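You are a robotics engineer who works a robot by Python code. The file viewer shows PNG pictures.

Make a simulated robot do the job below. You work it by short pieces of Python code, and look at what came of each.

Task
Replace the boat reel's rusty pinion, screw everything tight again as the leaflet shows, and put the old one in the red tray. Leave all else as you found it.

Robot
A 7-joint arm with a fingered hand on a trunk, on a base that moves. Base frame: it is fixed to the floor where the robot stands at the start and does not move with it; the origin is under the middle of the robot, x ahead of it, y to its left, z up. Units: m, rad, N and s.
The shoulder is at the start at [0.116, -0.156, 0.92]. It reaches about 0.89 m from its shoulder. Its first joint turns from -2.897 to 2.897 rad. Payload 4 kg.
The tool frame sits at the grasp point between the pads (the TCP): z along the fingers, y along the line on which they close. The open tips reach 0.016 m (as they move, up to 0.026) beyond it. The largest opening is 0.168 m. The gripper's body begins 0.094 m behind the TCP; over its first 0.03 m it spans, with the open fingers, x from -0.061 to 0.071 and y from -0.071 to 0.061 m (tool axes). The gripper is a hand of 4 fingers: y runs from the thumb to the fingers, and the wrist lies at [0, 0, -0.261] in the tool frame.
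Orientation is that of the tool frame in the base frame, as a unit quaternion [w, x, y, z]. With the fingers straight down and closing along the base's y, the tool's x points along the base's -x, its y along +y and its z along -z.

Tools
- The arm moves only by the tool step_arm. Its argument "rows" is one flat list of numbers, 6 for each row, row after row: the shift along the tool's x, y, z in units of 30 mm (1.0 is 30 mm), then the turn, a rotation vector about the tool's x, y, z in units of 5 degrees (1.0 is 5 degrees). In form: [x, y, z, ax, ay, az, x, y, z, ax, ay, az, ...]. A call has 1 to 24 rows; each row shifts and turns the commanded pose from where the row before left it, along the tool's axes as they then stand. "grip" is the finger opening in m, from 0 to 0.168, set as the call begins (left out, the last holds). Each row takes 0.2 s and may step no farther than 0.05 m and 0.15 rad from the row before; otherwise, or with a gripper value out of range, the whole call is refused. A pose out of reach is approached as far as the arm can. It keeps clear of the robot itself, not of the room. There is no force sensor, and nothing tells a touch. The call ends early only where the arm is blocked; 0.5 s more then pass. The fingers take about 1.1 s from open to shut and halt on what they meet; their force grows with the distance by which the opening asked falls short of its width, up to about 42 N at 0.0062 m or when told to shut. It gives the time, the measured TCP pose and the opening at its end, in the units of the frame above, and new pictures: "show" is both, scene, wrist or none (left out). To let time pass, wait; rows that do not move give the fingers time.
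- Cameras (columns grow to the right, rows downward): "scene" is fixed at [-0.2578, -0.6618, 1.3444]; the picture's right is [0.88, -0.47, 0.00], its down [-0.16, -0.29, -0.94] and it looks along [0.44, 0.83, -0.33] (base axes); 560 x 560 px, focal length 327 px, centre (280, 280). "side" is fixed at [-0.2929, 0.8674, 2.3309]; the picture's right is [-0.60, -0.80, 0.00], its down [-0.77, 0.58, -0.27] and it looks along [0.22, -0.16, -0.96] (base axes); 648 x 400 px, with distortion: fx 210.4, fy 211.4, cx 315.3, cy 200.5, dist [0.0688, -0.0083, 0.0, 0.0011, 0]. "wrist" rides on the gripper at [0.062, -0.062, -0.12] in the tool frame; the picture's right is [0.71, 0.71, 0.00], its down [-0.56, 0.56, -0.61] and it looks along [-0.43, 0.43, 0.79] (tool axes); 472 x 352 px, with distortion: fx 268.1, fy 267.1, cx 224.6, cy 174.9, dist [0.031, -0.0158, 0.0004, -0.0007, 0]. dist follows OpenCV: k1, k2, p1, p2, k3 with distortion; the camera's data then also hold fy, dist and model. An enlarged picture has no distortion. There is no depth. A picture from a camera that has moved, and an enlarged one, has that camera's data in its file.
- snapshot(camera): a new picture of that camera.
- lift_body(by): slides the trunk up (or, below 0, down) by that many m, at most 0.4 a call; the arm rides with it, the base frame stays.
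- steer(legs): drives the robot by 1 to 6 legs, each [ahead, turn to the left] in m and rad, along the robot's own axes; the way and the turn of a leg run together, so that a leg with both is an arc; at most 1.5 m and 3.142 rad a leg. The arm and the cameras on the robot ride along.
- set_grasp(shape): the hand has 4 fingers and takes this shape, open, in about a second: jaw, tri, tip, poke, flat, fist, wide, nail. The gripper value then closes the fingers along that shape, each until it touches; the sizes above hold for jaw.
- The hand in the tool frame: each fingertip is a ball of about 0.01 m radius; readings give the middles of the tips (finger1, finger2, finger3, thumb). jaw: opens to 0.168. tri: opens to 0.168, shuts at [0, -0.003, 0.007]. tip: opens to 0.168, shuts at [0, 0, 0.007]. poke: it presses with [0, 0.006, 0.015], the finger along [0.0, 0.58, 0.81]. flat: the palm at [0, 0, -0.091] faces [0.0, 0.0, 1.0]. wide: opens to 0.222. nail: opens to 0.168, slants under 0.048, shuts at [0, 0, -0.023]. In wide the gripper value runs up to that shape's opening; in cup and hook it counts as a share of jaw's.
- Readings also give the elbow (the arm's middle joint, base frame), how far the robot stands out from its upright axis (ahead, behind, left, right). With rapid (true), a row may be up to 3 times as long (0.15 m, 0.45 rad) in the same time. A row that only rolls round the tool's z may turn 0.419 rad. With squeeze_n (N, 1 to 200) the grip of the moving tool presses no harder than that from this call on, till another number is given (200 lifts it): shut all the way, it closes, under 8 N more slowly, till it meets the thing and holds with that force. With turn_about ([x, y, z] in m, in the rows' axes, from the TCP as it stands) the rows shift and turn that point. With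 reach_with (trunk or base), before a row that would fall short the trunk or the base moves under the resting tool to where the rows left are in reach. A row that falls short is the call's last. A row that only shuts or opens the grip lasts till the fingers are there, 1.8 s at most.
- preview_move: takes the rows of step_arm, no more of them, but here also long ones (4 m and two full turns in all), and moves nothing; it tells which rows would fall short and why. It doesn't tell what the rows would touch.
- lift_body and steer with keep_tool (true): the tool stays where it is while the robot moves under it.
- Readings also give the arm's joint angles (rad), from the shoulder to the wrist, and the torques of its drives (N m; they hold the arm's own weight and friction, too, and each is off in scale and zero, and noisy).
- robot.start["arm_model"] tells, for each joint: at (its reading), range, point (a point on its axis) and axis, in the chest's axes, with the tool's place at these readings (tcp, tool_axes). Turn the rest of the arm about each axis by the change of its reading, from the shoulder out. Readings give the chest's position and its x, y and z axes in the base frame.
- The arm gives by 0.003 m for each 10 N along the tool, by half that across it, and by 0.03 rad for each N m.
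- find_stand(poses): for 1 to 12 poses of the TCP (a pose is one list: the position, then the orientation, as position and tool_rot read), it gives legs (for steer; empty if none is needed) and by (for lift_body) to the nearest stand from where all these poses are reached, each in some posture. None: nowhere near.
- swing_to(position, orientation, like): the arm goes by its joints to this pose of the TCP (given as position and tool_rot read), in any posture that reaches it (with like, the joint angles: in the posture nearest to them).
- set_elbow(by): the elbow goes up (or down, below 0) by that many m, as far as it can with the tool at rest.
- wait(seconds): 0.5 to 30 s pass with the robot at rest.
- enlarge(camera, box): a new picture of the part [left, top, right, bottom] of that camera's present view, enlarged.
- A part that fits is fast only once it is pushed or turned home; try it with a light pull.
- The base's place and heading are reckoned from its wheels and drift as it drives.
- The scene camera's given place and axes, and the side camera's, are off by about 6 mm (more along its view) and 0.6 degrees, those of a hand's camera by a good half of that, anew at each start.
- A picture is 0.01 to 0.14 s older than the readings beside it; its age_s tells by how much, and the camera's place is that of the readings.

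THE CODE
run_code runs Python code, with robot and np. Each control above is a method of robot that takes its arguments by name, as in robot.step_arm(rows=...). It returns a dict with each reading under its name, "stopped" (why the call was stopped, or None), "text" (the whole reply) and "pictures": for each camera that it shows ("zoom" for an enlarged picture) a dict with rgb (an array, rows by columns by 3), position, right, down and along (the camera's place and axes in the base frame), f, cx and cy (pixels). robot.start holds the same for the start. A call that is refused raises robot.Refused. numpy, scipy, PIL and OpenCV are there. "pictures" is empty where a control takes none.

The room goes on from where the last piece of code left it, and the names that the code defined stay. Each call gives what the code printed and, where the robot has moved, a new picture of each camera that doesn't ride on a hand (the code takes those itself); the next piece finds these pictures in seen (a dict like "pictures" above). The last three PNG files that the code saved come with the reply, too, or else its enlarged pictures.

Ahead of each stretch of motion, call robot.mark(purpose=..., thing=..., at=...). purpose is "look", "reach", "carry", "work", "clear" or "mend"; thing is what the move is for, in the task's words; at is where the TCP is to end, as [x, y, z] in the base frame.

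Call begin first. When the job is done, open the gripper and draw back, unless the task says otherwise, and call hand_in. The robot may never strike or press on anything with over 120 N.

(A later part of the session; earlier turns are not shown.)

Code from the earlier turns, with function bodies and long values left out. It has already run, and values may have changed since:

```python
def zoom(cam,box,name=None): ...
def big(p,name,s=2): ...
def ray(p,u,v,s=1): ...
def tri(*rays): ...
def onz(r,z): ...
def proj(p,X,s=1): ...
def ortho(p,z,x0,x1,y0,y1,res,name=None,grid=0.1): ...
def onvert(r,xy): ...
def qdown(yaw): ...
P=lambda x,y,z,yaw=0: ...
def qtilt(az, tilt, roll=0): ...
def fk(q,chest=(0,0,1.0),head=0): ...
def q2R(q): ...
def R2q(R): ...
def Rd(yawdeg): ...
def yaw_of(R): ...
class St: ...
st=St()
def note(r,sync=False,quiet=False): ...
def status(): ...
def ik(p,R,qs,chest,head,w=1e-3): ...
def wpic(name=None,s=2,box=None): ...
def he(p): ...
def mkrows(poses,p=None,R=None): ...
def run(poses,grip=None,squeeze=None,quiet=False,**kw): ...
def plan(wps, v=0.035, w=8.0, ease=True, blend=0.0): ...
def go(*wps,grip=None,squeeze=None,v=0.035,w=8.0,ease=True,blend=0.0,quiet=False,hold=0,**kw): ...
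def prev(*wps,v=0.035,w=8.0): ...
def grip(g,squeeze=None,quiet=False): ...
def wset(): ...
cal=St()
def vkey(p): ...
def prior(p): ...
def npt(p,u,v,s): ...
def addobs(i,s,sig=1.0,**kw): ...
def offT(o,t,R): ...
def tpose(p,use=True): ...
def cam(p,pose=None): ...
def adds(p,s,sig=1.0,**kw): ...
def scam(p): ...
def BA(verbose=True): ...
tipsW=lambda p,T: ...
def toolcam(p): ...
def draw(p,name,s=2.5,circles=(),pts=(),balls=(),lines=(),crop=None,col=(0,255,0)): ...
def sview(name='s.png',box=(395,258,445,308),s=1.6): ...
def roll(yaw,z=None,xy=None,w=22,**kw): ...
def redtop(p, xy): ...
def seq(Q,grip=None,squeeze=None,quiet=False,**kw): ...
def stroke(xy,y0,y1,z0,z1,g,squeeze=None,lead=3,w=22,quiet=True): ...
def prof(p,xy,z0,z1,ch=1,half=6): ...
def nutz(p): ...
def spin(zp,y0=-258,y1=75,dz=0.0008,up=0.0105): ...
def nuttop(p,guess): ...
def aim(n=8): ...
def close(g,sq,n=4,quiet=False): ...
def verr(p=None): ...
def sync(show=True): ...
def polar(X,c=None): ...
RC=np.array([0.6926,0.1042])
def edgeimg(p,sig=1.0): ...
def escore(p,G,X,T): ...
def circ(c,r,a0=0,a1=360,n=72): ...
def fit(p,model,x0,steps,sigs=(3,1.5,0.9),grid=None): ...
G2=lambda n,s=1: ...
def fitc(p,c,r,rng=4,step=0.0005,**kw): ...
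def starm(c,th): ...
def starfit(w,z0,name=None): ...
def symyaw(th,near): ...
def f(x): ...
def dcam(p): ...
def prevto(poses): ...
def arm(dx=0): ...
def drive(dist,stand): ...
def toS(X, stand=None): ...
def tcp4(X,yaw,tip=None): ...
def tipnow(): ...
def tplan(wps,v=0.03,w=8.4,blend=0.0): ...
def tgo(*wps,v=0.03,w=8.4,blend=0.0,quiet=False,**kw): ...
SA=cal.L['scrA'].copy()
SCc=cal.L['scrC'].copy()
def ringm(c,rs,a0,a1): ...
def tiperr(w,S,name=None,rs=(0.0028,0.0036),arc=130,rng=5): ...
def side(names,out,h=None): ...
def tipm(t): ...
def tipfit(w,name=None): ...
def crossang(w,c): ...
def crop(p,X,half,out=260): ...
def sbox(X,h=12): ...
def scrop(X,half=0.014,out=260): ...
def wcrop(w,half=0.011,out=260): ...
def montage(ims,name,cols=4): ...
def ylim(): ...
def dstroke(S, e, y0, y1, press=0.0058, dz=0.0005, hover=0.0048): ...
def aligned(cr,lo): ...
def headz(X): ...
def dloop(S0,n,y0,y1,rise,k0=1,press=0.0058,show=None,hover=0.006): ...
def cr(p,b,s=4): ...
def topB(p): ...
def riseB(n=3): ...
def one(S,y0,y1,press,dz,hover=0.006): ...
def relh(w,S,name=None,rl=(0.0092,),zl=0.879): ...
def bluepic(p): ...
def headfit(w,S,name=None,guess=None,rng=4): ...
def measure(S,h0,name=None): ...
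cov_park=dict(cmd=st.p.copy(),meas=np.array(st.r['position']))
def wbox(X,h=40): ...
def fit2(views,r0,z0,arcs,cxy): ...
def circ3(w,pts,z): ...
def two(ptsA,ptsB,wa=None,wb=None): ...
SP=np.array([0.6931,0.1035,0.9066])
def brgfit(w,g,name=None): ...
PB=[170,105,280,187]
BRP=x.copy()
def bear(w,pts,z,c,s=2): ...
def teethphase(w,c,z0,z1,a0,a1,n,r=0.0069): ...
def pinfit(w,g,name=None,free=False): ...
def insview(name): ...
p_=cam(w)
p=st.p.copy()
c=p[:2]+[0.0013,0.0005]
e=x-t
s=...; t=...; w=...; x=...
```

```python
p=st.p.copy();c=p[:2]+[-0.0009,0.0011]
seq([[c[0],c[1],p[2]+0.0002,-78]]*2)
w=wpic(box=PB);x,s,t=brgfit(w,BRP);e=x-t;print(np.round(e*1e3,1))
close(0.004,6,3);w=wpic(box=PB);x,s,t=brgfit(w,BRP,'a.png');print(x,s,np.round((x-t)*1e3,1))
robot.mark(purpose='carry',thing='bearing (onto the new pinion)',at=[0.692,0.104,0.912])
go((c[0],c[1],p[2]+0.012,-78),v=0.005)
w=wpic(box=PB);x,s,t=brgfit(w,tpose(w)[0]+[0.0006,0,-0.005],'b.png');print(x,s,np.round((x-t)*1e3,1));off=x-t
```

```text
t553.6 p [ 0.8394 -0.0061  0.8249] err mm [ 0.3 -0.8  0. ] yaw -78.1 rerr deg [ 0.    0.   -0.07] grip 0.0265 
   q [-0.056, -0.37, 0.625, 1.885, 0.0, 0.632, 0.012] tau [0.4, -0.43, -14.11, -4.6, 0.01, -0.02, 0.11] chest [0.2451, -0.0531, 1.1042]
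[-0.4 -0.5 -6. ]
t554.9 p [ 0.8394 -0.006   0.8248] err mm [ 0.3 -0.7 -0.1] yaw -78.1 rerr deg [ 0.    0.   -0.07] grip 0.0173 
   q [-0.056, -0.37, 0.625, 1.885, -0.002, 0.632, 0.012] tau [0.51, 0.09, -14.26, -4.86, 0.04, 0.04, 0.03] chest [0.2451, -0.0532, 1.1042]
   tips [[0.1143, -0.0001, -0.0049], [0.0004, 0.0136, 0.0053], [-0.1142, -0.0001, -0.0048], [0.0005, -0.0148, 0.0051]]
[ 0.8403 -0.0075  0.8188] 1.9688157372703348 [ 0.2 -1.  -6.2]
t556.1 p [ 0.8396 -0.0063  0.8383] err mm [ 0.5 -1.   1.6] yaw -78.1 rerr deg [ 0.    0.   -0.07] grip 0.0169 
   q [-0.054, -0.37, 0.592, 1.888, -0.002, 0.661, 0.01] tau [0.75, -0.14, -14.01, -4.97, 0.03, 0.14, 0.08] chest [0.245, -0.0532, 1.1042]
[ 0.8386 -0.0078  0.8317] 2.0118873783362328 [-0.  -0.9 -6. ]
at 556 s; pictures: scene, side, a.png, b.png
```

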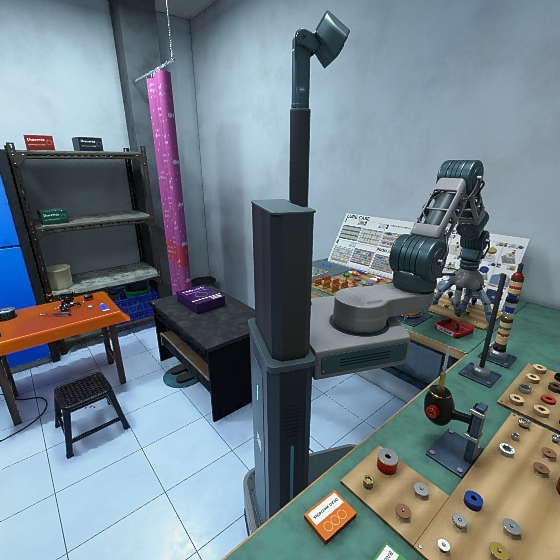

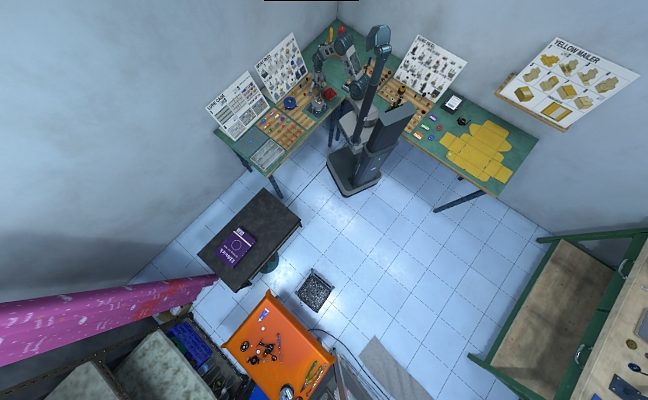

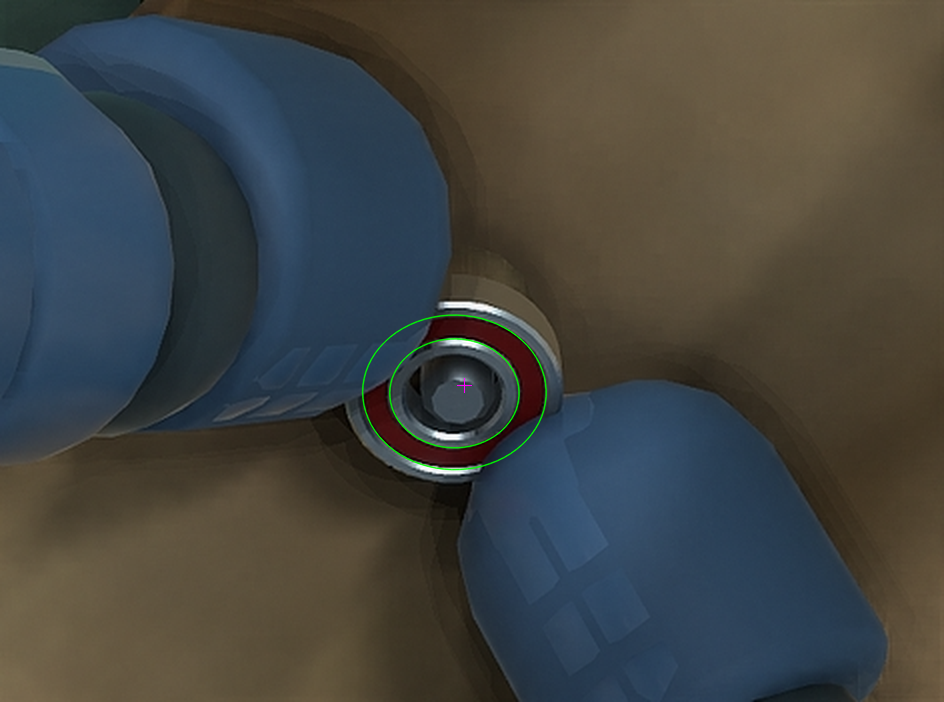

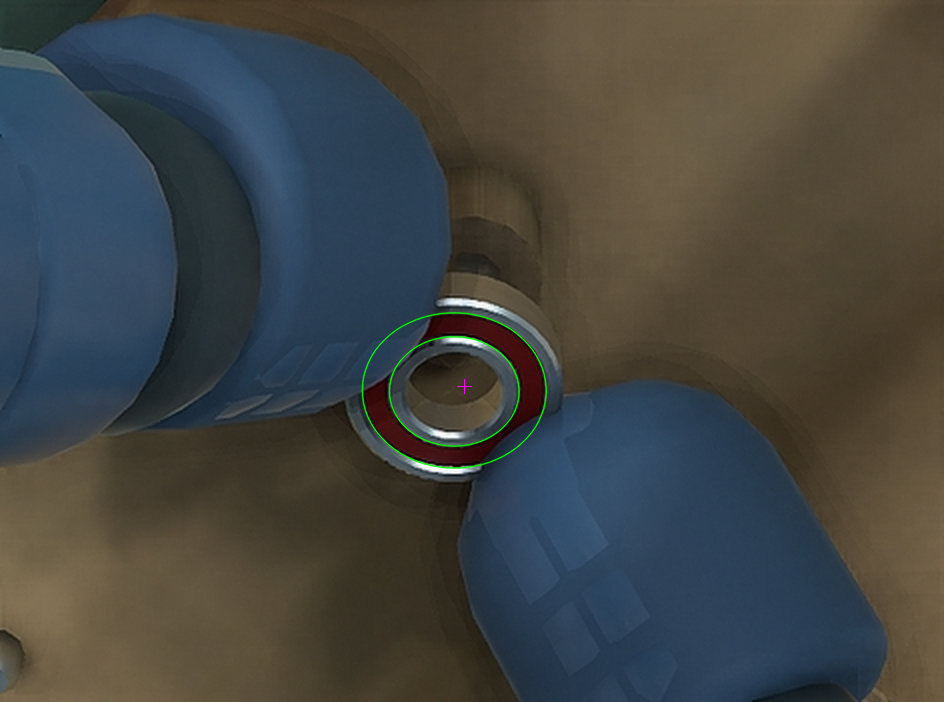

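```python
p=st.p.copy();c=toS(SP)[:2]-off[:2]
go((p[0]-0.005,p[1]+0.008,0.87,-78),(0.79,0.06,0.945,-78),(0.74,0.112,0.970,-78),(c[0]+0.005,c[1],0.966,-78),(c[0]+0.0005,c[1],0.95,-78),v=0.018)
go((c[0]+0.0005,c[1],0.932,-78),v=0.005,quiet=True)
w=wpic(box=[170,85,280,167]);t,R=tpose(w);x,s,t=brgfit(w,t+off);print(x,s,np.round((x-t)*1e3,1))
draw(cam(w),'a.png',2,circles=[(np.r_[SP[:2],0.9094],0.0018),(np.r_[x[:2],0.9094],0.003),(cal.L['spr2'],0.004),(np.r_[SP[:2],0.903],0.006)],pts=[cal.L['post2'],cal.L['post1']]);status()
```

```text
t559.9 p [0.693  0.1038 0.9508] err mm [ 0.3 -0.3  0.8] yaw -78.1 rerr deg [ 0.    0.   -0.07] grip 0.0168 
   q [-0.271, -0.546, -0.023, 2.292, 0.0, 0.873, 0.405] tau [0.19, 0.23, -7.79, -5.71, -0.13, -0.04, 0.07] chest [0.2452, -0.0531, 1.1042]
[0.6932 0.1023 0.9269] 1.9490098927618391 [ 0.2 -0.9 -6.4]
t561.1 p [0.693  0.1034 0.933 ] err mm [ 0.3 -0.7  1. ] yaw -78.1 rerr deg [-0.02  0.16 -0.07] grip 0.0168 
   q [-0.272, -0.545, 0.023, 2.314, -0.002, 0.806, 0.405] tau [0.24, 0.14, -8.63, -5.76, 0.0, -0.05, 0.04] chest [0.2451, -0.0531, 1.1042]
at 561 s; pictures: scene, side, a.png
```

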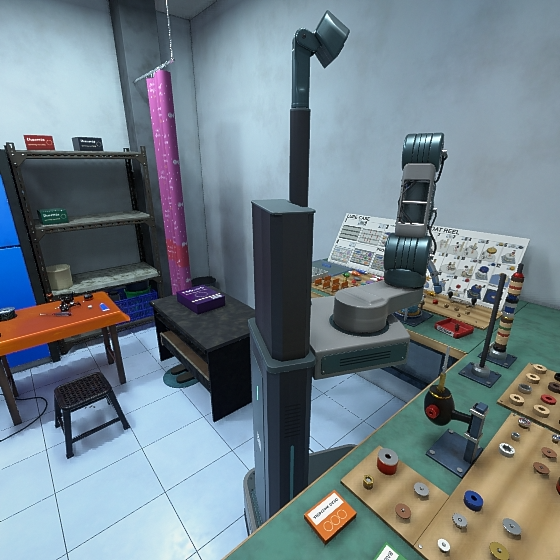

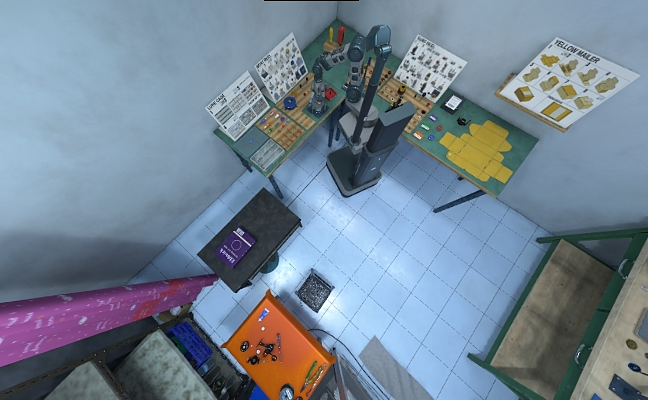

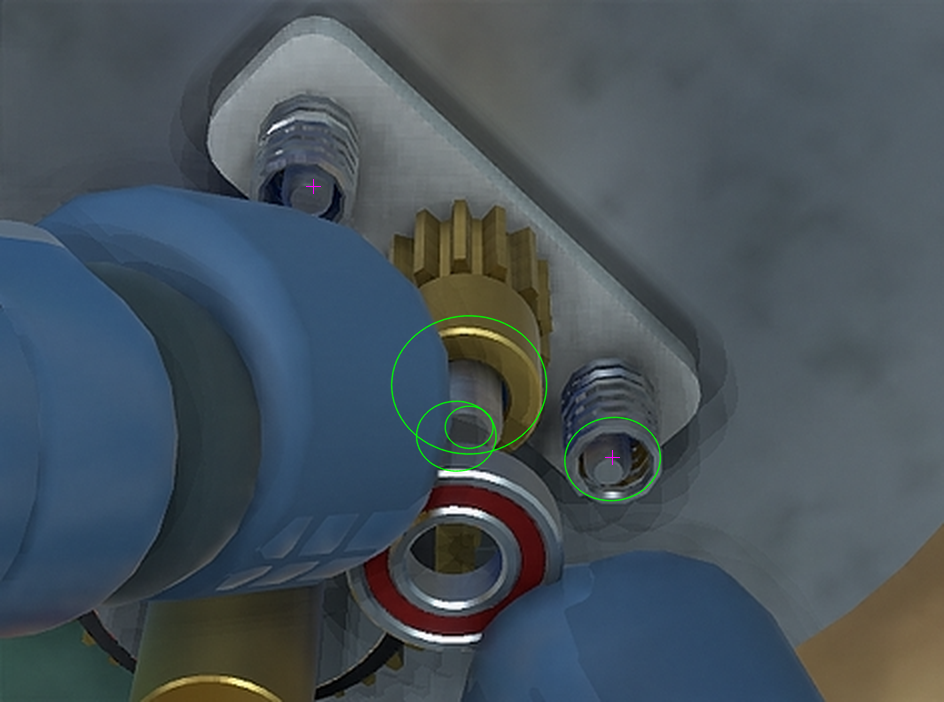

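```python
p=st.p.copy();c=p[:2]+[0.0003,0.0005]
go((c[0],c[1],0.9185,-78),v=0.003)
w=wpic(box=PB);t,R=tpose(w);x,s,t=brgfit(w,t+off);print(x,s,np.round((x-t)*1e3,1))
draw(cam(w),'a.png',2,circles=[(np.r_[SP[:2],0.9094],0.0018),(np.r_[x[:2],0.9094],0.0018),(cal.L['spr2'],0.004),(np.r_[SP[:2],0.8825],0.0071),(np.r_[x[:2],0.8825],0.0071)],pts=[cal.L['post2'],cal.L['post1']])
```

```text
t562.6 p [0.692  0.1053 0.9194] err mm [-1.   0.7  0.9] yaw -78.1 rerr deg [ 0.    0.   -0.07] grip 0.0168 
   q [-0.276, -0.543, 0.061, 2.33, -0.002, 0.752, 0.405] tau [1.08, -0.26, -8.56, -5.04, -0.01, -0.05, -0.02] chest [0.2451, -0.0532, 1.1042]
[0.6938 0.1045 0.913 ] 1.9772109450289264 [ 0.2 -0.9 -6.3]
at 563 s; pictures: scene, side, a.png
```

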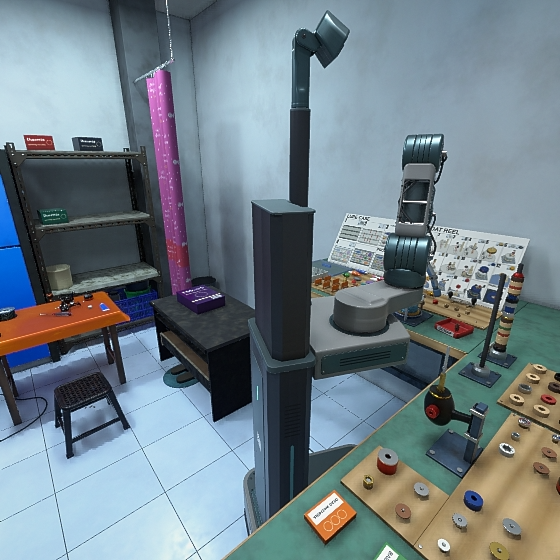

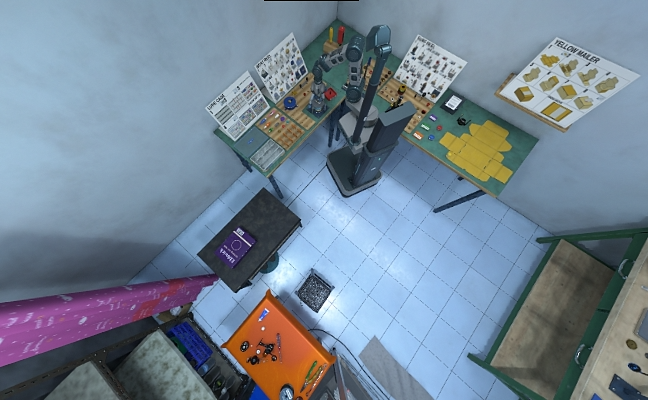

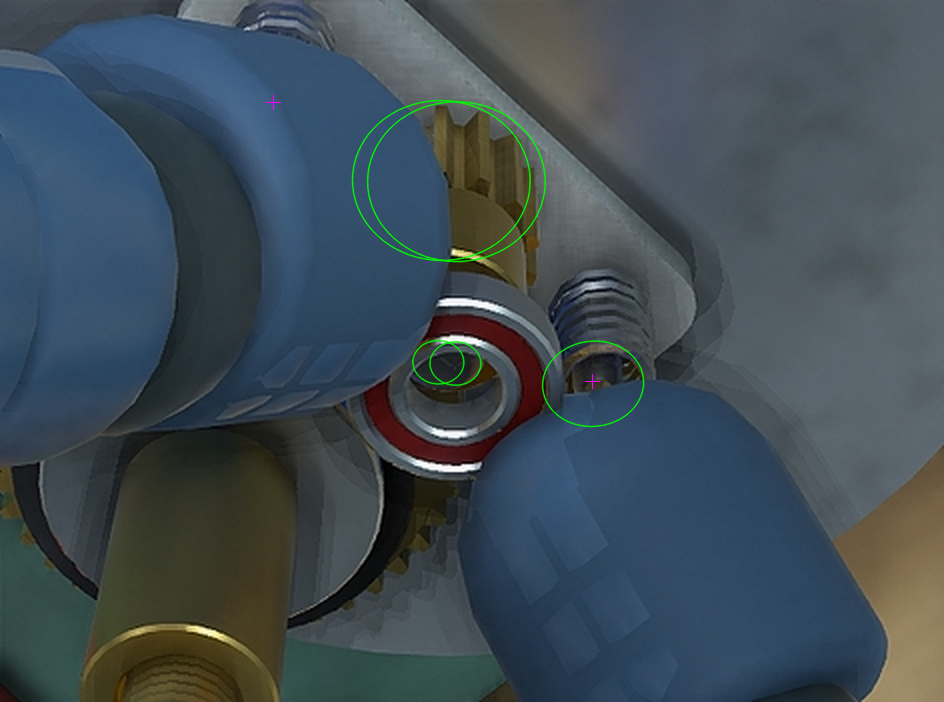

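```python
p=st.p.copy();c=p[:2]+[-0.0003,-0.0007]
go((c[0],c[1],p[2]-0.001,-78),(c[0],c[1],p[2]-0.0068,-78),v=0.002)
w=wpic(box=PB);t,R=tpose(w);x,s,t=brgfit(w,t+off,'a.png');print(x,s,np.round((x-t)*1e3,1))
```

```text
t563.9 p [0.6922 0.1038 0.9119] err mm [-0.5 -0.1  0.2] yaw -78.1 rerr deg [ 0.    0.   -0.14] grip 0.017 
   q [-0.276, -0.543, 0.075, 2.34, 0.0, 0.726, 0.407] tau [-0.43, -0.59, -8.72, -4.47, -0.21, 0.28, 0.09] chest [0.2452, -0.0532, 1.1042]
[0.6925 0.1029 0.9069] 2.0030819164999847 [-0.  -0.6 -5.5]
at 564 s; pictures: scene, side, a.png
```

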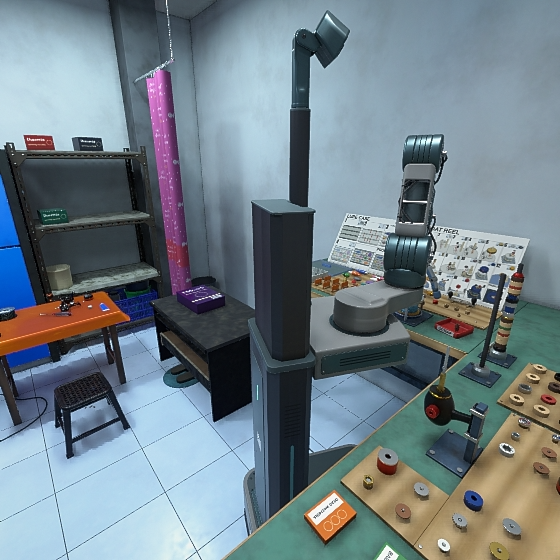

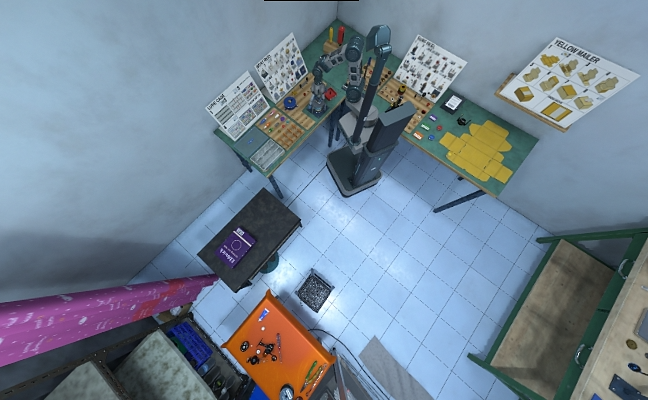

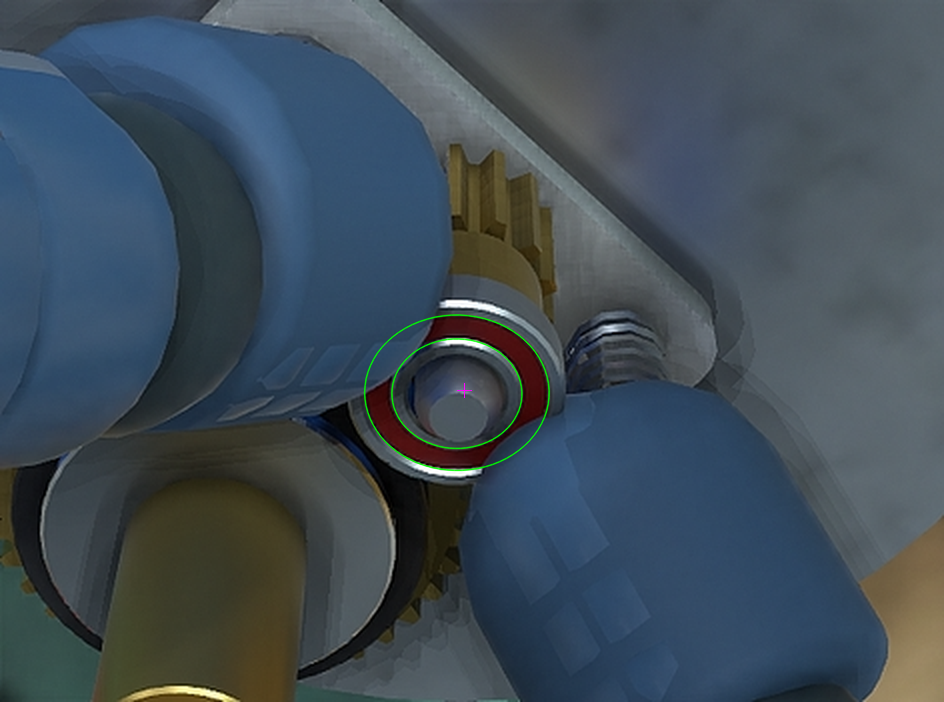

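```python
robot.mark(purpose='clear',thing='bearing',at=[0.693,0.104,0.965])
sync();p=st.p.copy()
seq([[p[0],p[1],p[2]+0.0006,-78]]*2,grip=0.028)
w=wpic(box=PB);t,R=tpose(w);x,s,t=brgfit(w,SP,'a.png');print(x,s,np.round((x-t)*1e3,1))
go((p[0],p[1],0.968,-78),v=0.02)
w=wpic('b.png',2,box=wbox([RC[0],RC[1]-0.005,0.9],50))
```

```text
aim - record mm [ 0.1 -0.3  0.7]
t565.4 p [0.6915 0.1039 0.9123] err mm [-1.3  0.4 -0.7] yaw -78.1 rerr deg [ 0.    0.   -0.07] grip 0.0285 
   q [-0.276, -0.545, 0.073, 2.34, -0.002, 0.728, 0.407] tau [0.46, 0.19, -8.52, -5.38, 0.0, 0.04, 0.03] chest [0.2451, -0.0532, 1.1042]
[0.6927 0.1026 0.9066] 2.6648982104290115 [ 0.9 -1.2 -5.8]
t566.7 p [0.6931 0.1043 0.9671] err mm [ 0.3  0.8 -0.9] yaw -78.1 rerr deg [ 0.07  0.09 -0.07] grip 0.0285 
   q [-0.276, -0.541, -0.059, 2.26, -0.002, 0.939, 0.405] tau [0.42, -0.04, -7.48, -6.52, 0.02, 0.09, 0.03] chest [0.245, -0.0532, 1.1042]
at 567 s; pictures: scene, side, a.png, b.png
```

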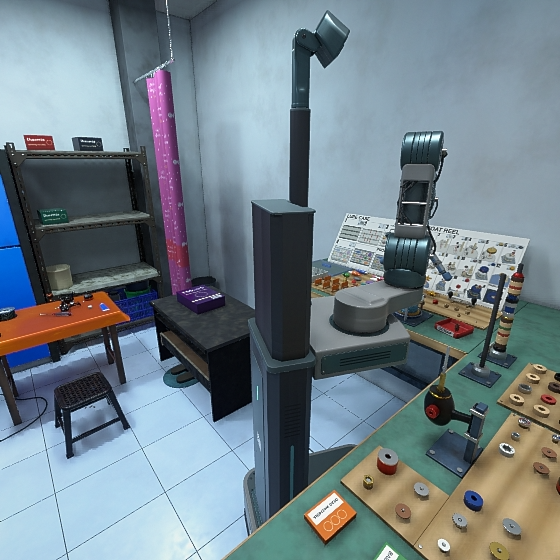

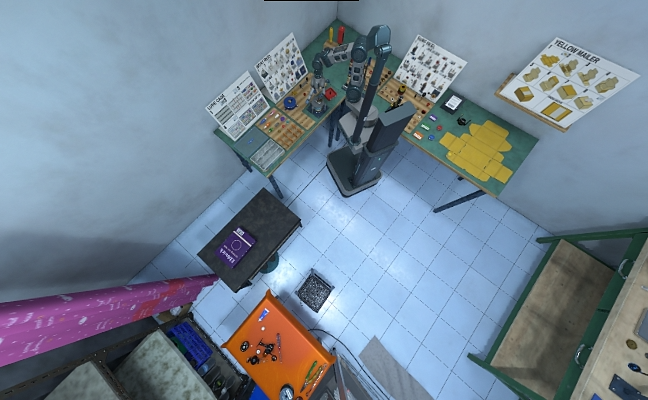

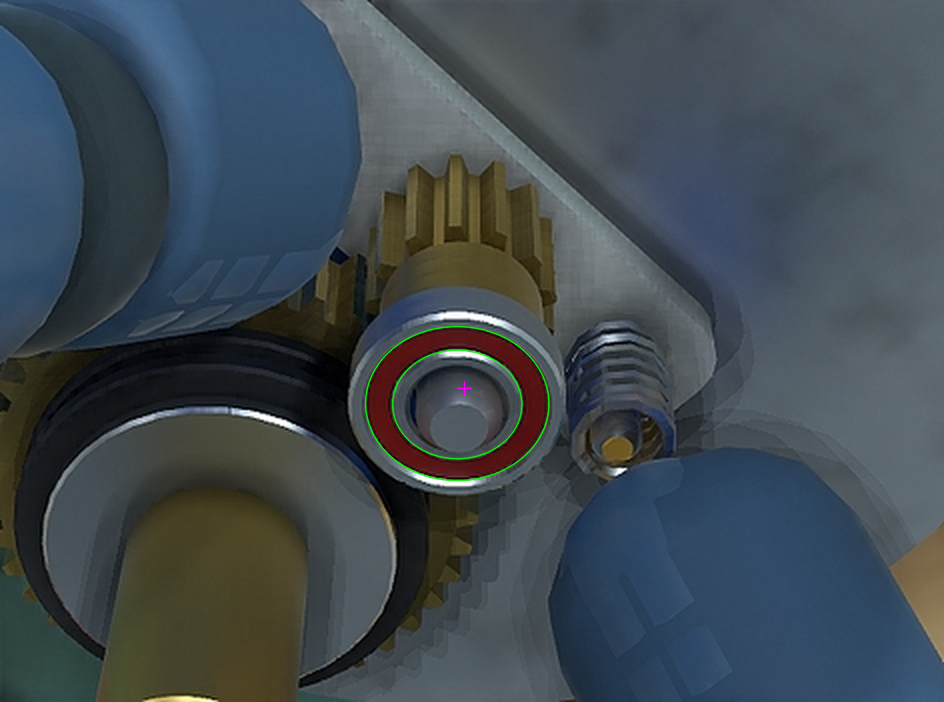

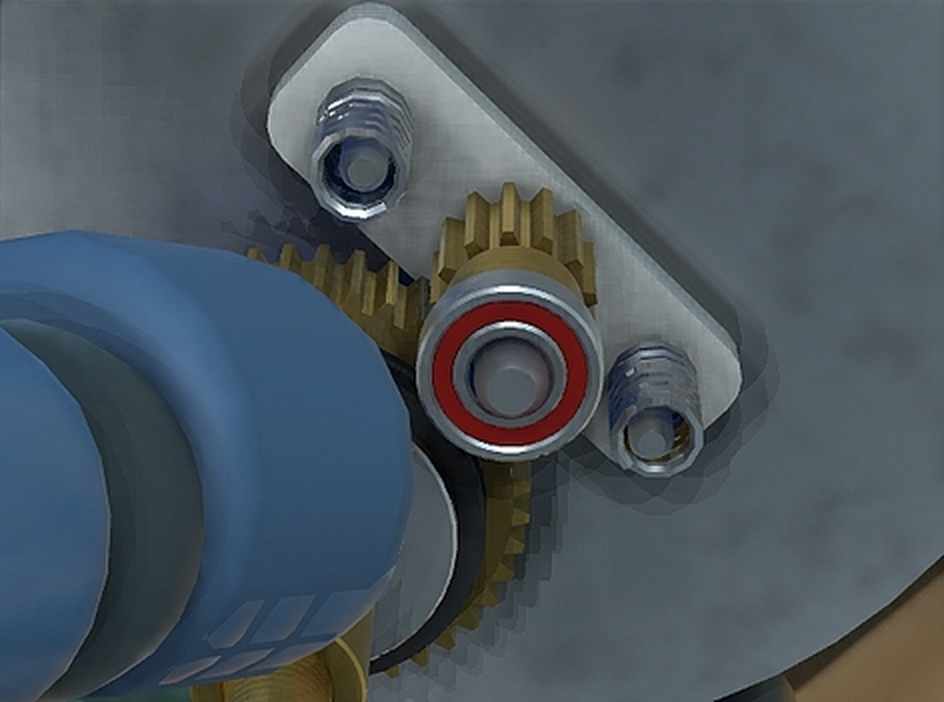

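```python
robot.mark(purpose='reach',thing='side cover',at=[0.862,0.272,0.837])
r=note(robot.set_grasp(shape='jaw'),quiet=True)
c=cov_park['meas'][:2]
go((0.75,0.16,0.975,-20),(0.83,0.24,0.945,35),(c[0]-0.001,c[1],0.90,57),(c[0]-0.001,c[1],0.885,57),grip=0.124,squeeze=12,v=0.025)
wC=wpic('a.png',2,box=[115,15,335,180]);print(wC['id'])
def covfit(w,g,z0,name=None,lugs=True):
    # g: centre guess, z0: height of the cover's foot
    p=cam(w)
    x,s=fit(p,lambda y:ringm([y[0],y[1],z0+0.033],(y[2],),20,185),np.r_[g[:2],0.0505],[5e-4,5e-4,3e-4],grid=[(a,b,0) for a,b in G2(6)])
    h0=x[:2]+0.026*np.array([np.cos(np.radians(-78)),np.sin(np.radians(-78))])
    h,s2=fit(p,lambda y:ringm([y[0],y[1],z0+0.033],(y[2],),0,360),np.r_[h0,0.0077],[4e-4,4e-4,2e-4],grid=[(a,b,0) for a,b in G2(6)])
    if name: draw(p,name,2,circles=[(np.r_[x[:2],z0+0.033],x[2]),(np.r_[h[:2],z0+0.033],h[2]),(np.r_[x[:2],z0],x[2])])
    d=h[:2]-x[:2];print('centre',x,'hole',h,'dist %.4f bearing %.2f'%(np.linalg.norm(d),np.degrees(np.arctan2(d[1],d[0]))),'scores %.2f %.2f'%(s,s2));return x,h
covfit(wC,c,0.809,'b.png');print(tpose(wC)[0])
```

```text
t571.8 p [0.8595 0.2735 0.8842] err mm [-0.2  0.5 -0.8] yaw 57.0 rerr deg [-0.36 -0.06 -0.03] grip 0.1249 
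   q [-0.367, -0.515, 0.908, 1.115, 0.012, 1.122, -1.899] tau [1.08, -0.57, -18.44, -6.47, 0.12, -0.1, 0.1] chest [0.2452, -0.053, 1.1042]
214
centre [0.8605 0.2706 0.0517] hole [0.8664 0.2446 0.007 ] dist 0.0267 bearing -77.31 scores 1.46 1.68
[0.8612 0.2721 0.884 ]
at 572 s; pictures: scene, side, a.png, b.png
```

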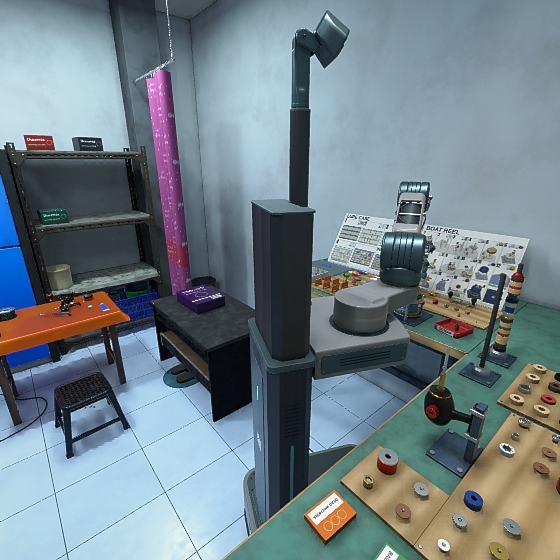

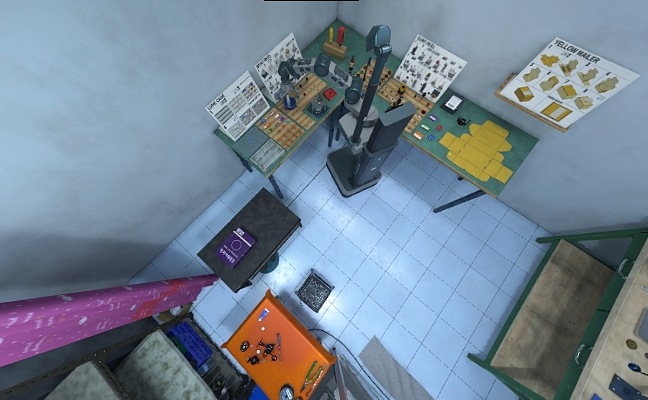

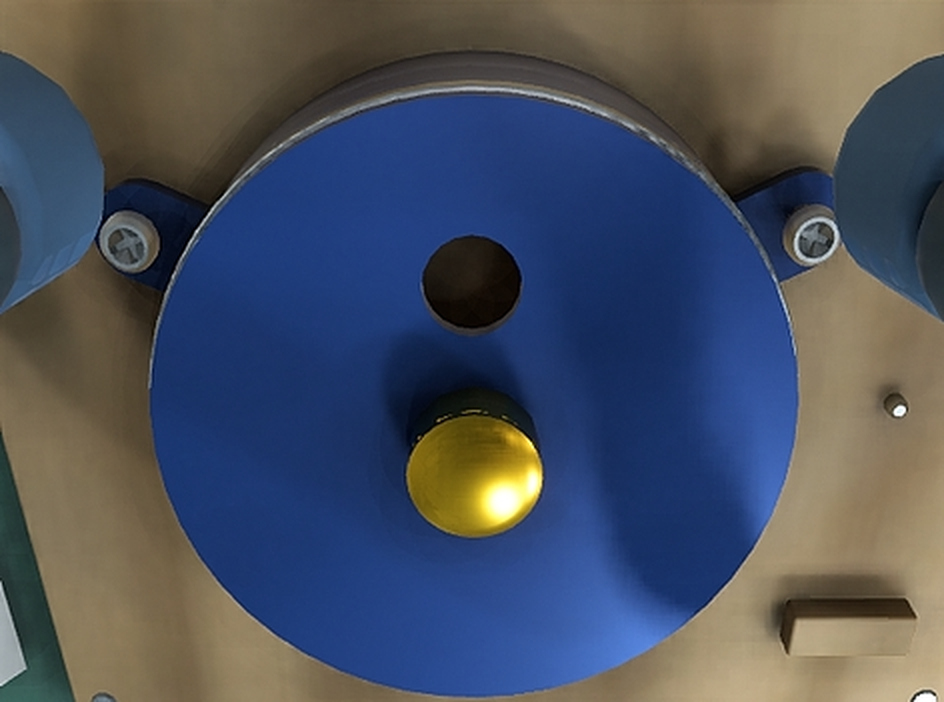

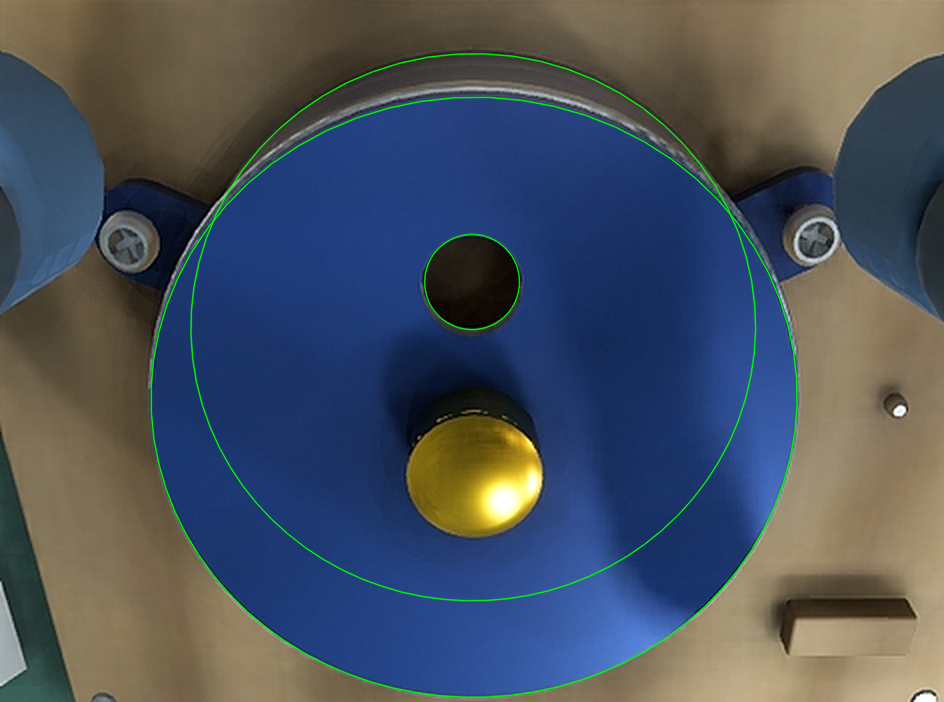

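```python
p=cam(wC)
for z in (0.822,0.824,0.826):
    a=onz(ray(p,817,241,2),z);c_=onz(ray(p,127,245,2),z);d=c_-a;print(z,a,c_,np.linalg.norm(d),np.degrees(np.arctan2(d[1],d[0])))
d=SCc-SA;print(np.linalg.norm(d),np.degrees(np.arctan2(d[1],d[0])))
p3=cam(st.W[150]);a=onz(ray(p3,820,313,2),0.8902);c_=onz(ray(p3,86,318,2),0.8902);d=c_-a;print('seated, same view',np.linalg.norm(d),np.degrees(np.arctan2(d[1],d[0])))
t=tpose(wC)[0];m=np.array(st.r['position']);c=st.p[:2]+np.array([0.8605,0.2706])-t[:2];print(c)
go((c[0],c[1],0.85,57),(c[0],c[1],0.8365,57),v=0.012)
w=wpic(box=[115,35,335,200]);covfit(w,[0.8605,0.2706],0.809,'a.png');print(tpose(w)[0])
```

```text
0.822 [0.8115 0.233  0.822 ] [0.9209 0.2567 0.822 ] 0.11193207451808737 12.222556747437185
0.824 [0.8122 0.2325 0.824 ] [0.9205 0.256  0.824 ] 0.11075583245649269 12.222556747437197
0.826 [0.8129 0.232  0.826 ] [0.92   0.2552 0.826 ] 0.109579590394898 12.222556747437196
0.11159837789664163 11.93310699256768
seated, same view 0.11178532534757939 12.13859137096819
[0.859  0.2715]
t573.5 p [0.8601 0.2713 0.8364] err mm [ 1.1 -0.2 -0.1] yaw 56.9 rerr deg [-0.36 -0.06 -0.13] grip 0.1249 
   q [-0.358, -0.522, 0.99, 1.14, 0.01, 1.014, -1.895] tau [0.35, -0.08, -18.14, -6.74, 0.07, 0.03, 0.02] chest [0.2451, -0.0531, 1.1042]
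centre [0.8614 0.2694 0.0526] hole [0.867  0.2452 0.0069] dist 0.0249 bearing -76.96 scores 0.53 1.52
[0.8612 0.2711 0.8364]
at 574 s; pictures: scene, side, a.png
```

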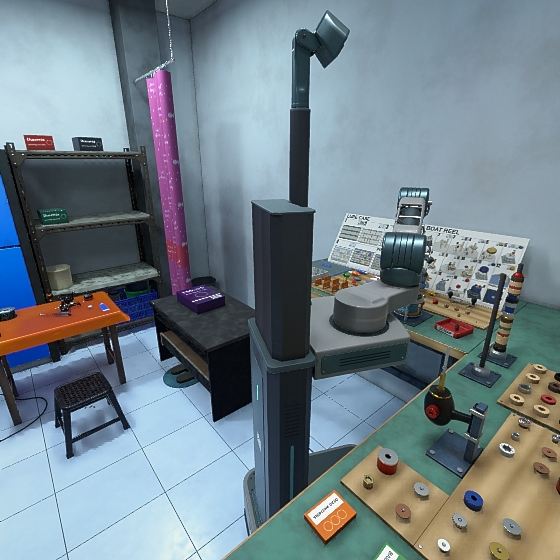

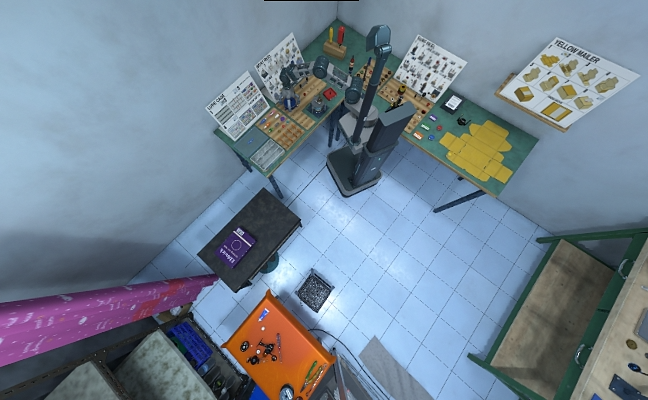

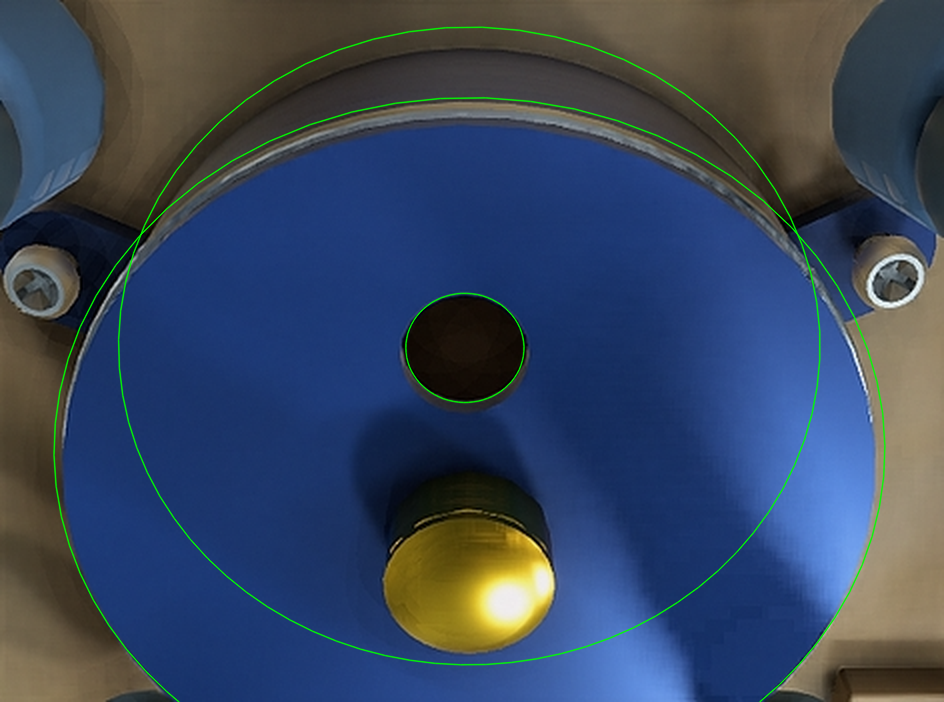

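```python
close(0.088,12,3)
robot.mark(purpose='carry',thing='side cover (back onto the reel)',at=[0.692,0.104,0.907])
p=st.p.copy()
go((p[0],p[1],0.848,57),v=0.004,quiet=True)
go((p[0],p[1],0.875,57),v=0.012)
CVB=[115,35,335,200]
def holefit(w,name=None):
    p=toolcam(w)
    z=-0.0056
    h,s2=fit(p,lambda y:ringm([y[0],y[1],z],(y[2],),0,360),np.r_[0.0186,-0.0186,0.007],[4e-4,4e-4,2e-4],grid=[(a,b,0) for a,b in G2(7)])
    x,s=fit(p,lambda y:ringm([y[0],y[1],z],(y[2],),-100,10),np.r_[0,0,0.0517],[4e-4,4e-4,1e-6],grid=[(a,b,0) for a,b in G2(4)])
    if name: draw(p,name,2,circles=[(np.r_[h[:2],z],h[2]),(np.r_[x[:2],z],0.0517)])
    return h,s2,x,s
wH=wpic(box=CVB);print(holefit(wH,'a.png'))
zoom('side',(278,85,303,110),'b.png')
```

```text
t574.9 p [0.86   0.2714 0.8362] err mm [ 1.  -0.1 -0.3] yaw 56.9 rerr deg [-0.36 -0.06 -0.13] grip 0.0978 
   q [-0.358, -0.522, 0.99, 1.14, 0.01, 1.012, -1.895] tau [0.73, 0.0, -18.67, -6.8, 0.09, -0.02, 0.03] chest [0.2452, -0.0531, 1.1042]
   tips [[0.0593, -0.0002, 0.0068], [-0.0007, 0.0588, 0.0069], [-0.0577, -0.0006, 0.0068], [-0.0008, -0.0576, 0.0062]]
t577.2 p [0.8604 0.2709 0.8723] err mm [ 1.4 -0.6 -2.7] yaw 56.9 rerr deg [-0.3  -0.16 -0.13] grip 0.0978 
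   q [-0.36, -0.52, 0.918, 1.138, 0.012, 1.087, -1.897] tau [0.31, 0.33, -18.65, -7.08, 0.01, 0.07, 0.05] chest [0.2452, -0.0531, 1.1042]
(array([ 0.0182, -0.0187,  0.0069]), np.float64(1.1946676479069565), array([ 0.0001, -0.0004,  0.0518]), np.float64(1.124173414261724))
at 577 s; pictures: scene, side, a.png, b.png
```

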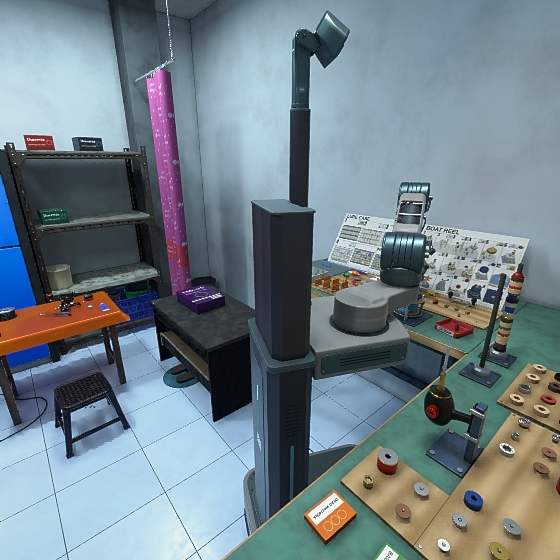

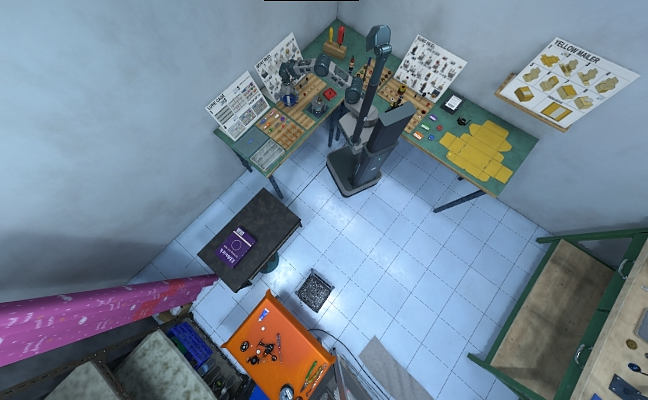

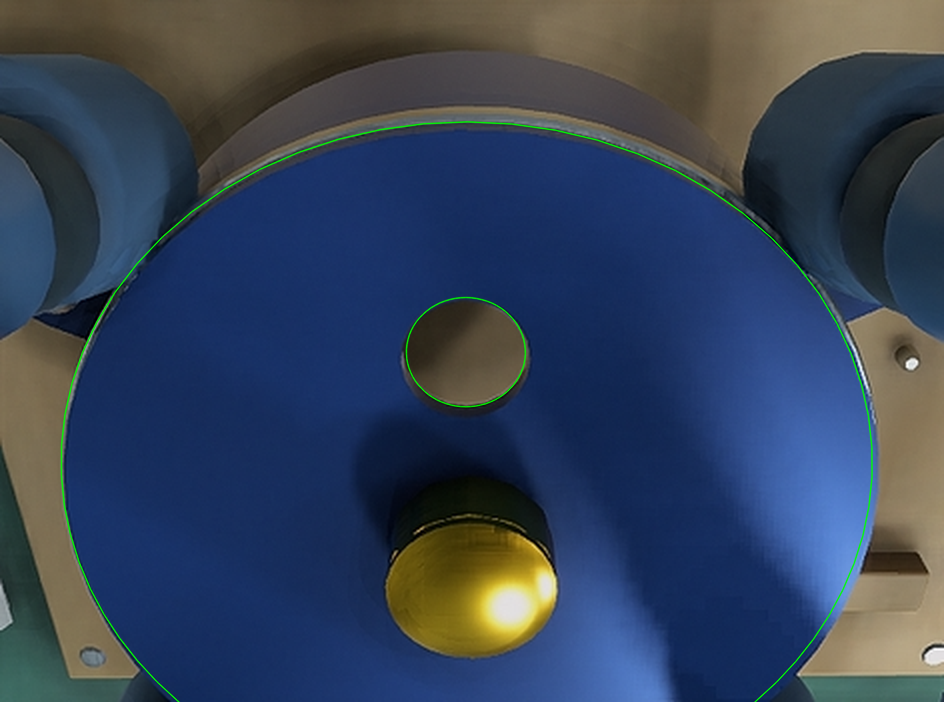

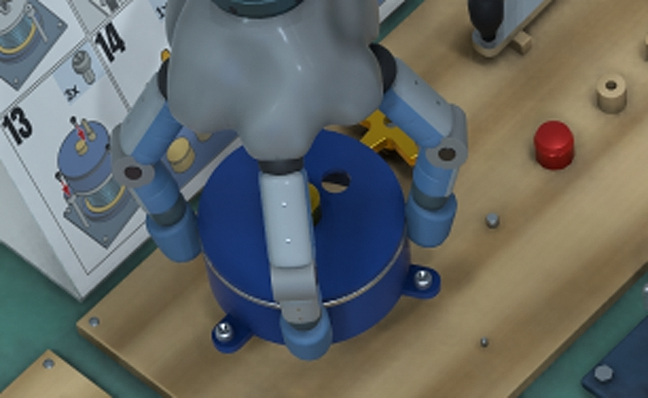

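```python
HT=np.array([0.018,-0.0185,-0.0056]);AX3=np.array([0.6981,0.078,0.9481])
c=toS(AX3)[:2]-(Rd(57)@HT)[:2];print(c,toS(SP))
p=st.p.copy()
go((p[0]-0.005,p[1]-0.005,0.92,57),(0.80,0.21,0.985,57),(c[0]+0.025,c[1]+0.025,1.0,57),(c[0],c[1],0.99,57),(c[0],c[1],0.965,57),v=0.022,quiet=True)
go((c[0],c[1],0.951,57),v=0.005)
def covview(name,box=[150,60,300,172],zs=0.9481,r=0.0031):
    w=wpic(box=box);t,R=tpose(w);h=t+R@HT;p=cam(w)
    x,s=fit(p,lambda y:ringm([y[0],y[1],zs],(r,),0,360),h[:2],[4e-4,4e-4],grid=G2(8),sigs=(2,1.5,1))
    draw(p,name,2,circles=[(h,0.0074),(np.r_[x,zs],r),(np.r_[h[:2],zs],0.001)]);print('hole',h,'shaft-hole',np.round((x-h[:2])*1e3,2),'s %.2f'%s);return w,x-h[:2]
w,e=covview('a.png');wpic('b.png',2)
```

```text
[0.6915 0.1029] [0.6922 0.1032 0.9066]
t581.7 p [0.6907 0.104  0.9516] err mm [-0.8  1.1  0.6] yaw 56.9 rerr deg [-0.36 -0.06 -0.13] grip 0.0977 
   q [0.009, -0.958, 0.084, 2.162, 0.009, 0.897, -1.824] tau [0.05, -0.11, -9.45, -5.98, 0.09, -0.1, 0.06] chest [0.2451, -0.0531, 1.1042]
hole [0.6965 0.0787 0.9568] shaft-hole [ 1.32 -0.03] s 1.23
at 582 s; pictures: scene, side, a.png, b.png
```

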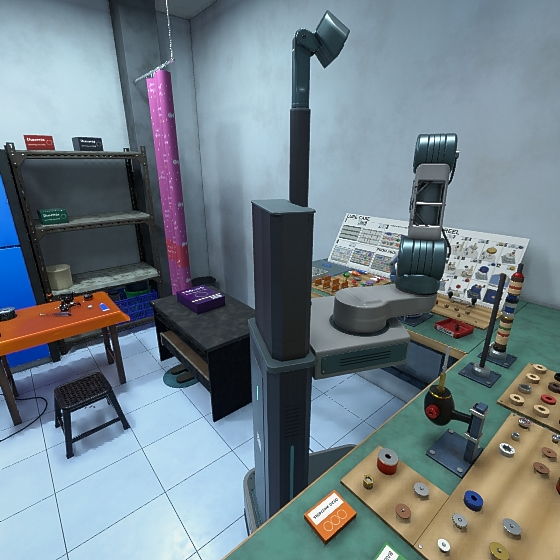

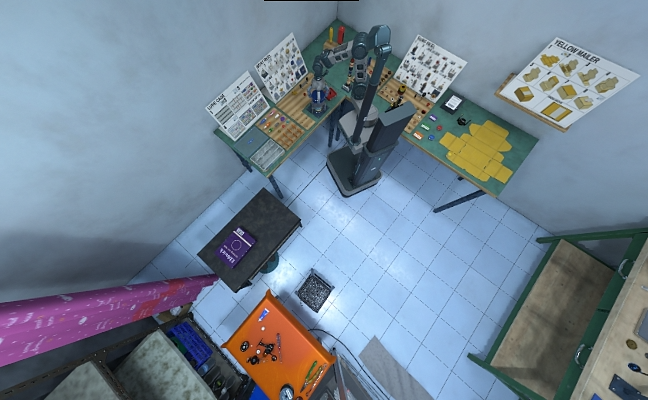

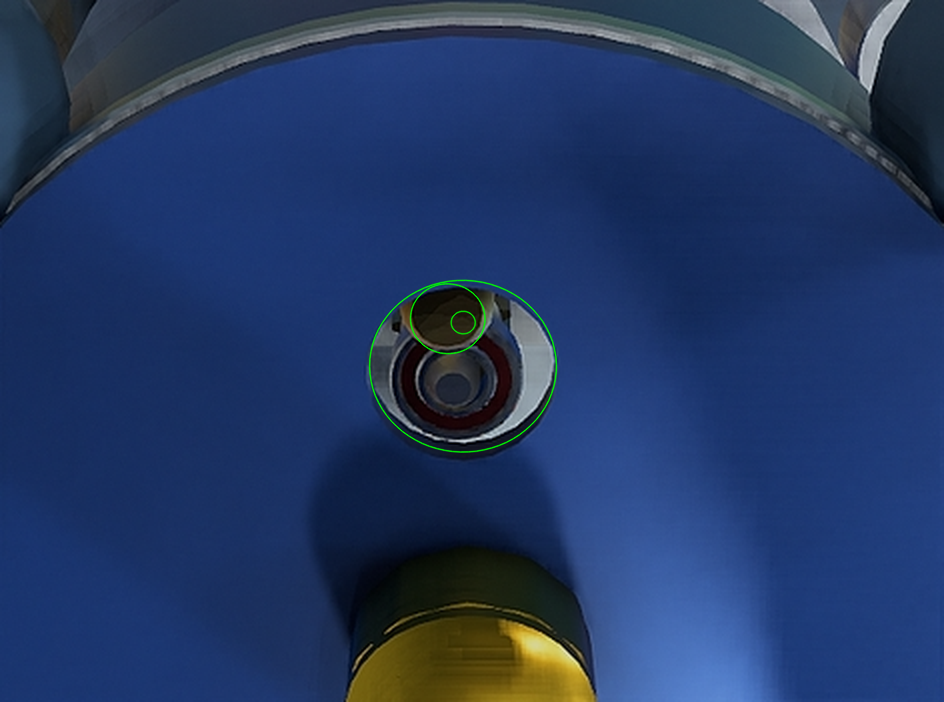

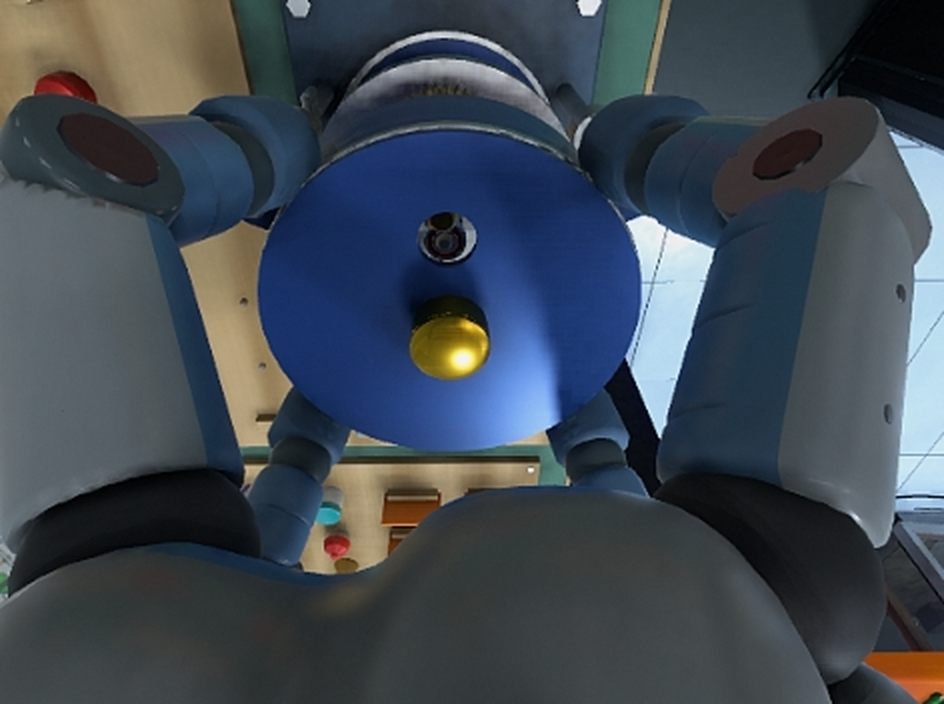

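```python
p=st.p.copy();c=p[:2]+[0.0011,-0.0002]
go((c[0],c[1],0.9235,57),v=0.005)
w,e=covview('a.png');t,R=tpose(w);h=t+R@HT
wpic('b.png',2,box=[190,90,260,142]);zoom('side',(305,88,330,113),'c.png')
```

```text
t583.5 p [0.6924 0.1026 0.9225] err mm [-0.2 -0.1 -1. ] yaw 56.9 rerr deg [-0.36 -0.06 -0.13] grip 0.0977 
   q [0.012, -0.955, 0.154, 2.194, 0.009, 0.798, -1.827] tau [0.32, -0.24, -10.42, -5.69, 0.12, -0.1, 0.09] chest [0.2451, -0.0532, 1.1042]
hole [0.6981 0.0779 0.9284] shaft-hole [-0.46  0.44] s 1.61
at 584 s; pictures: scene, side, a.png, b.png, c.png
```

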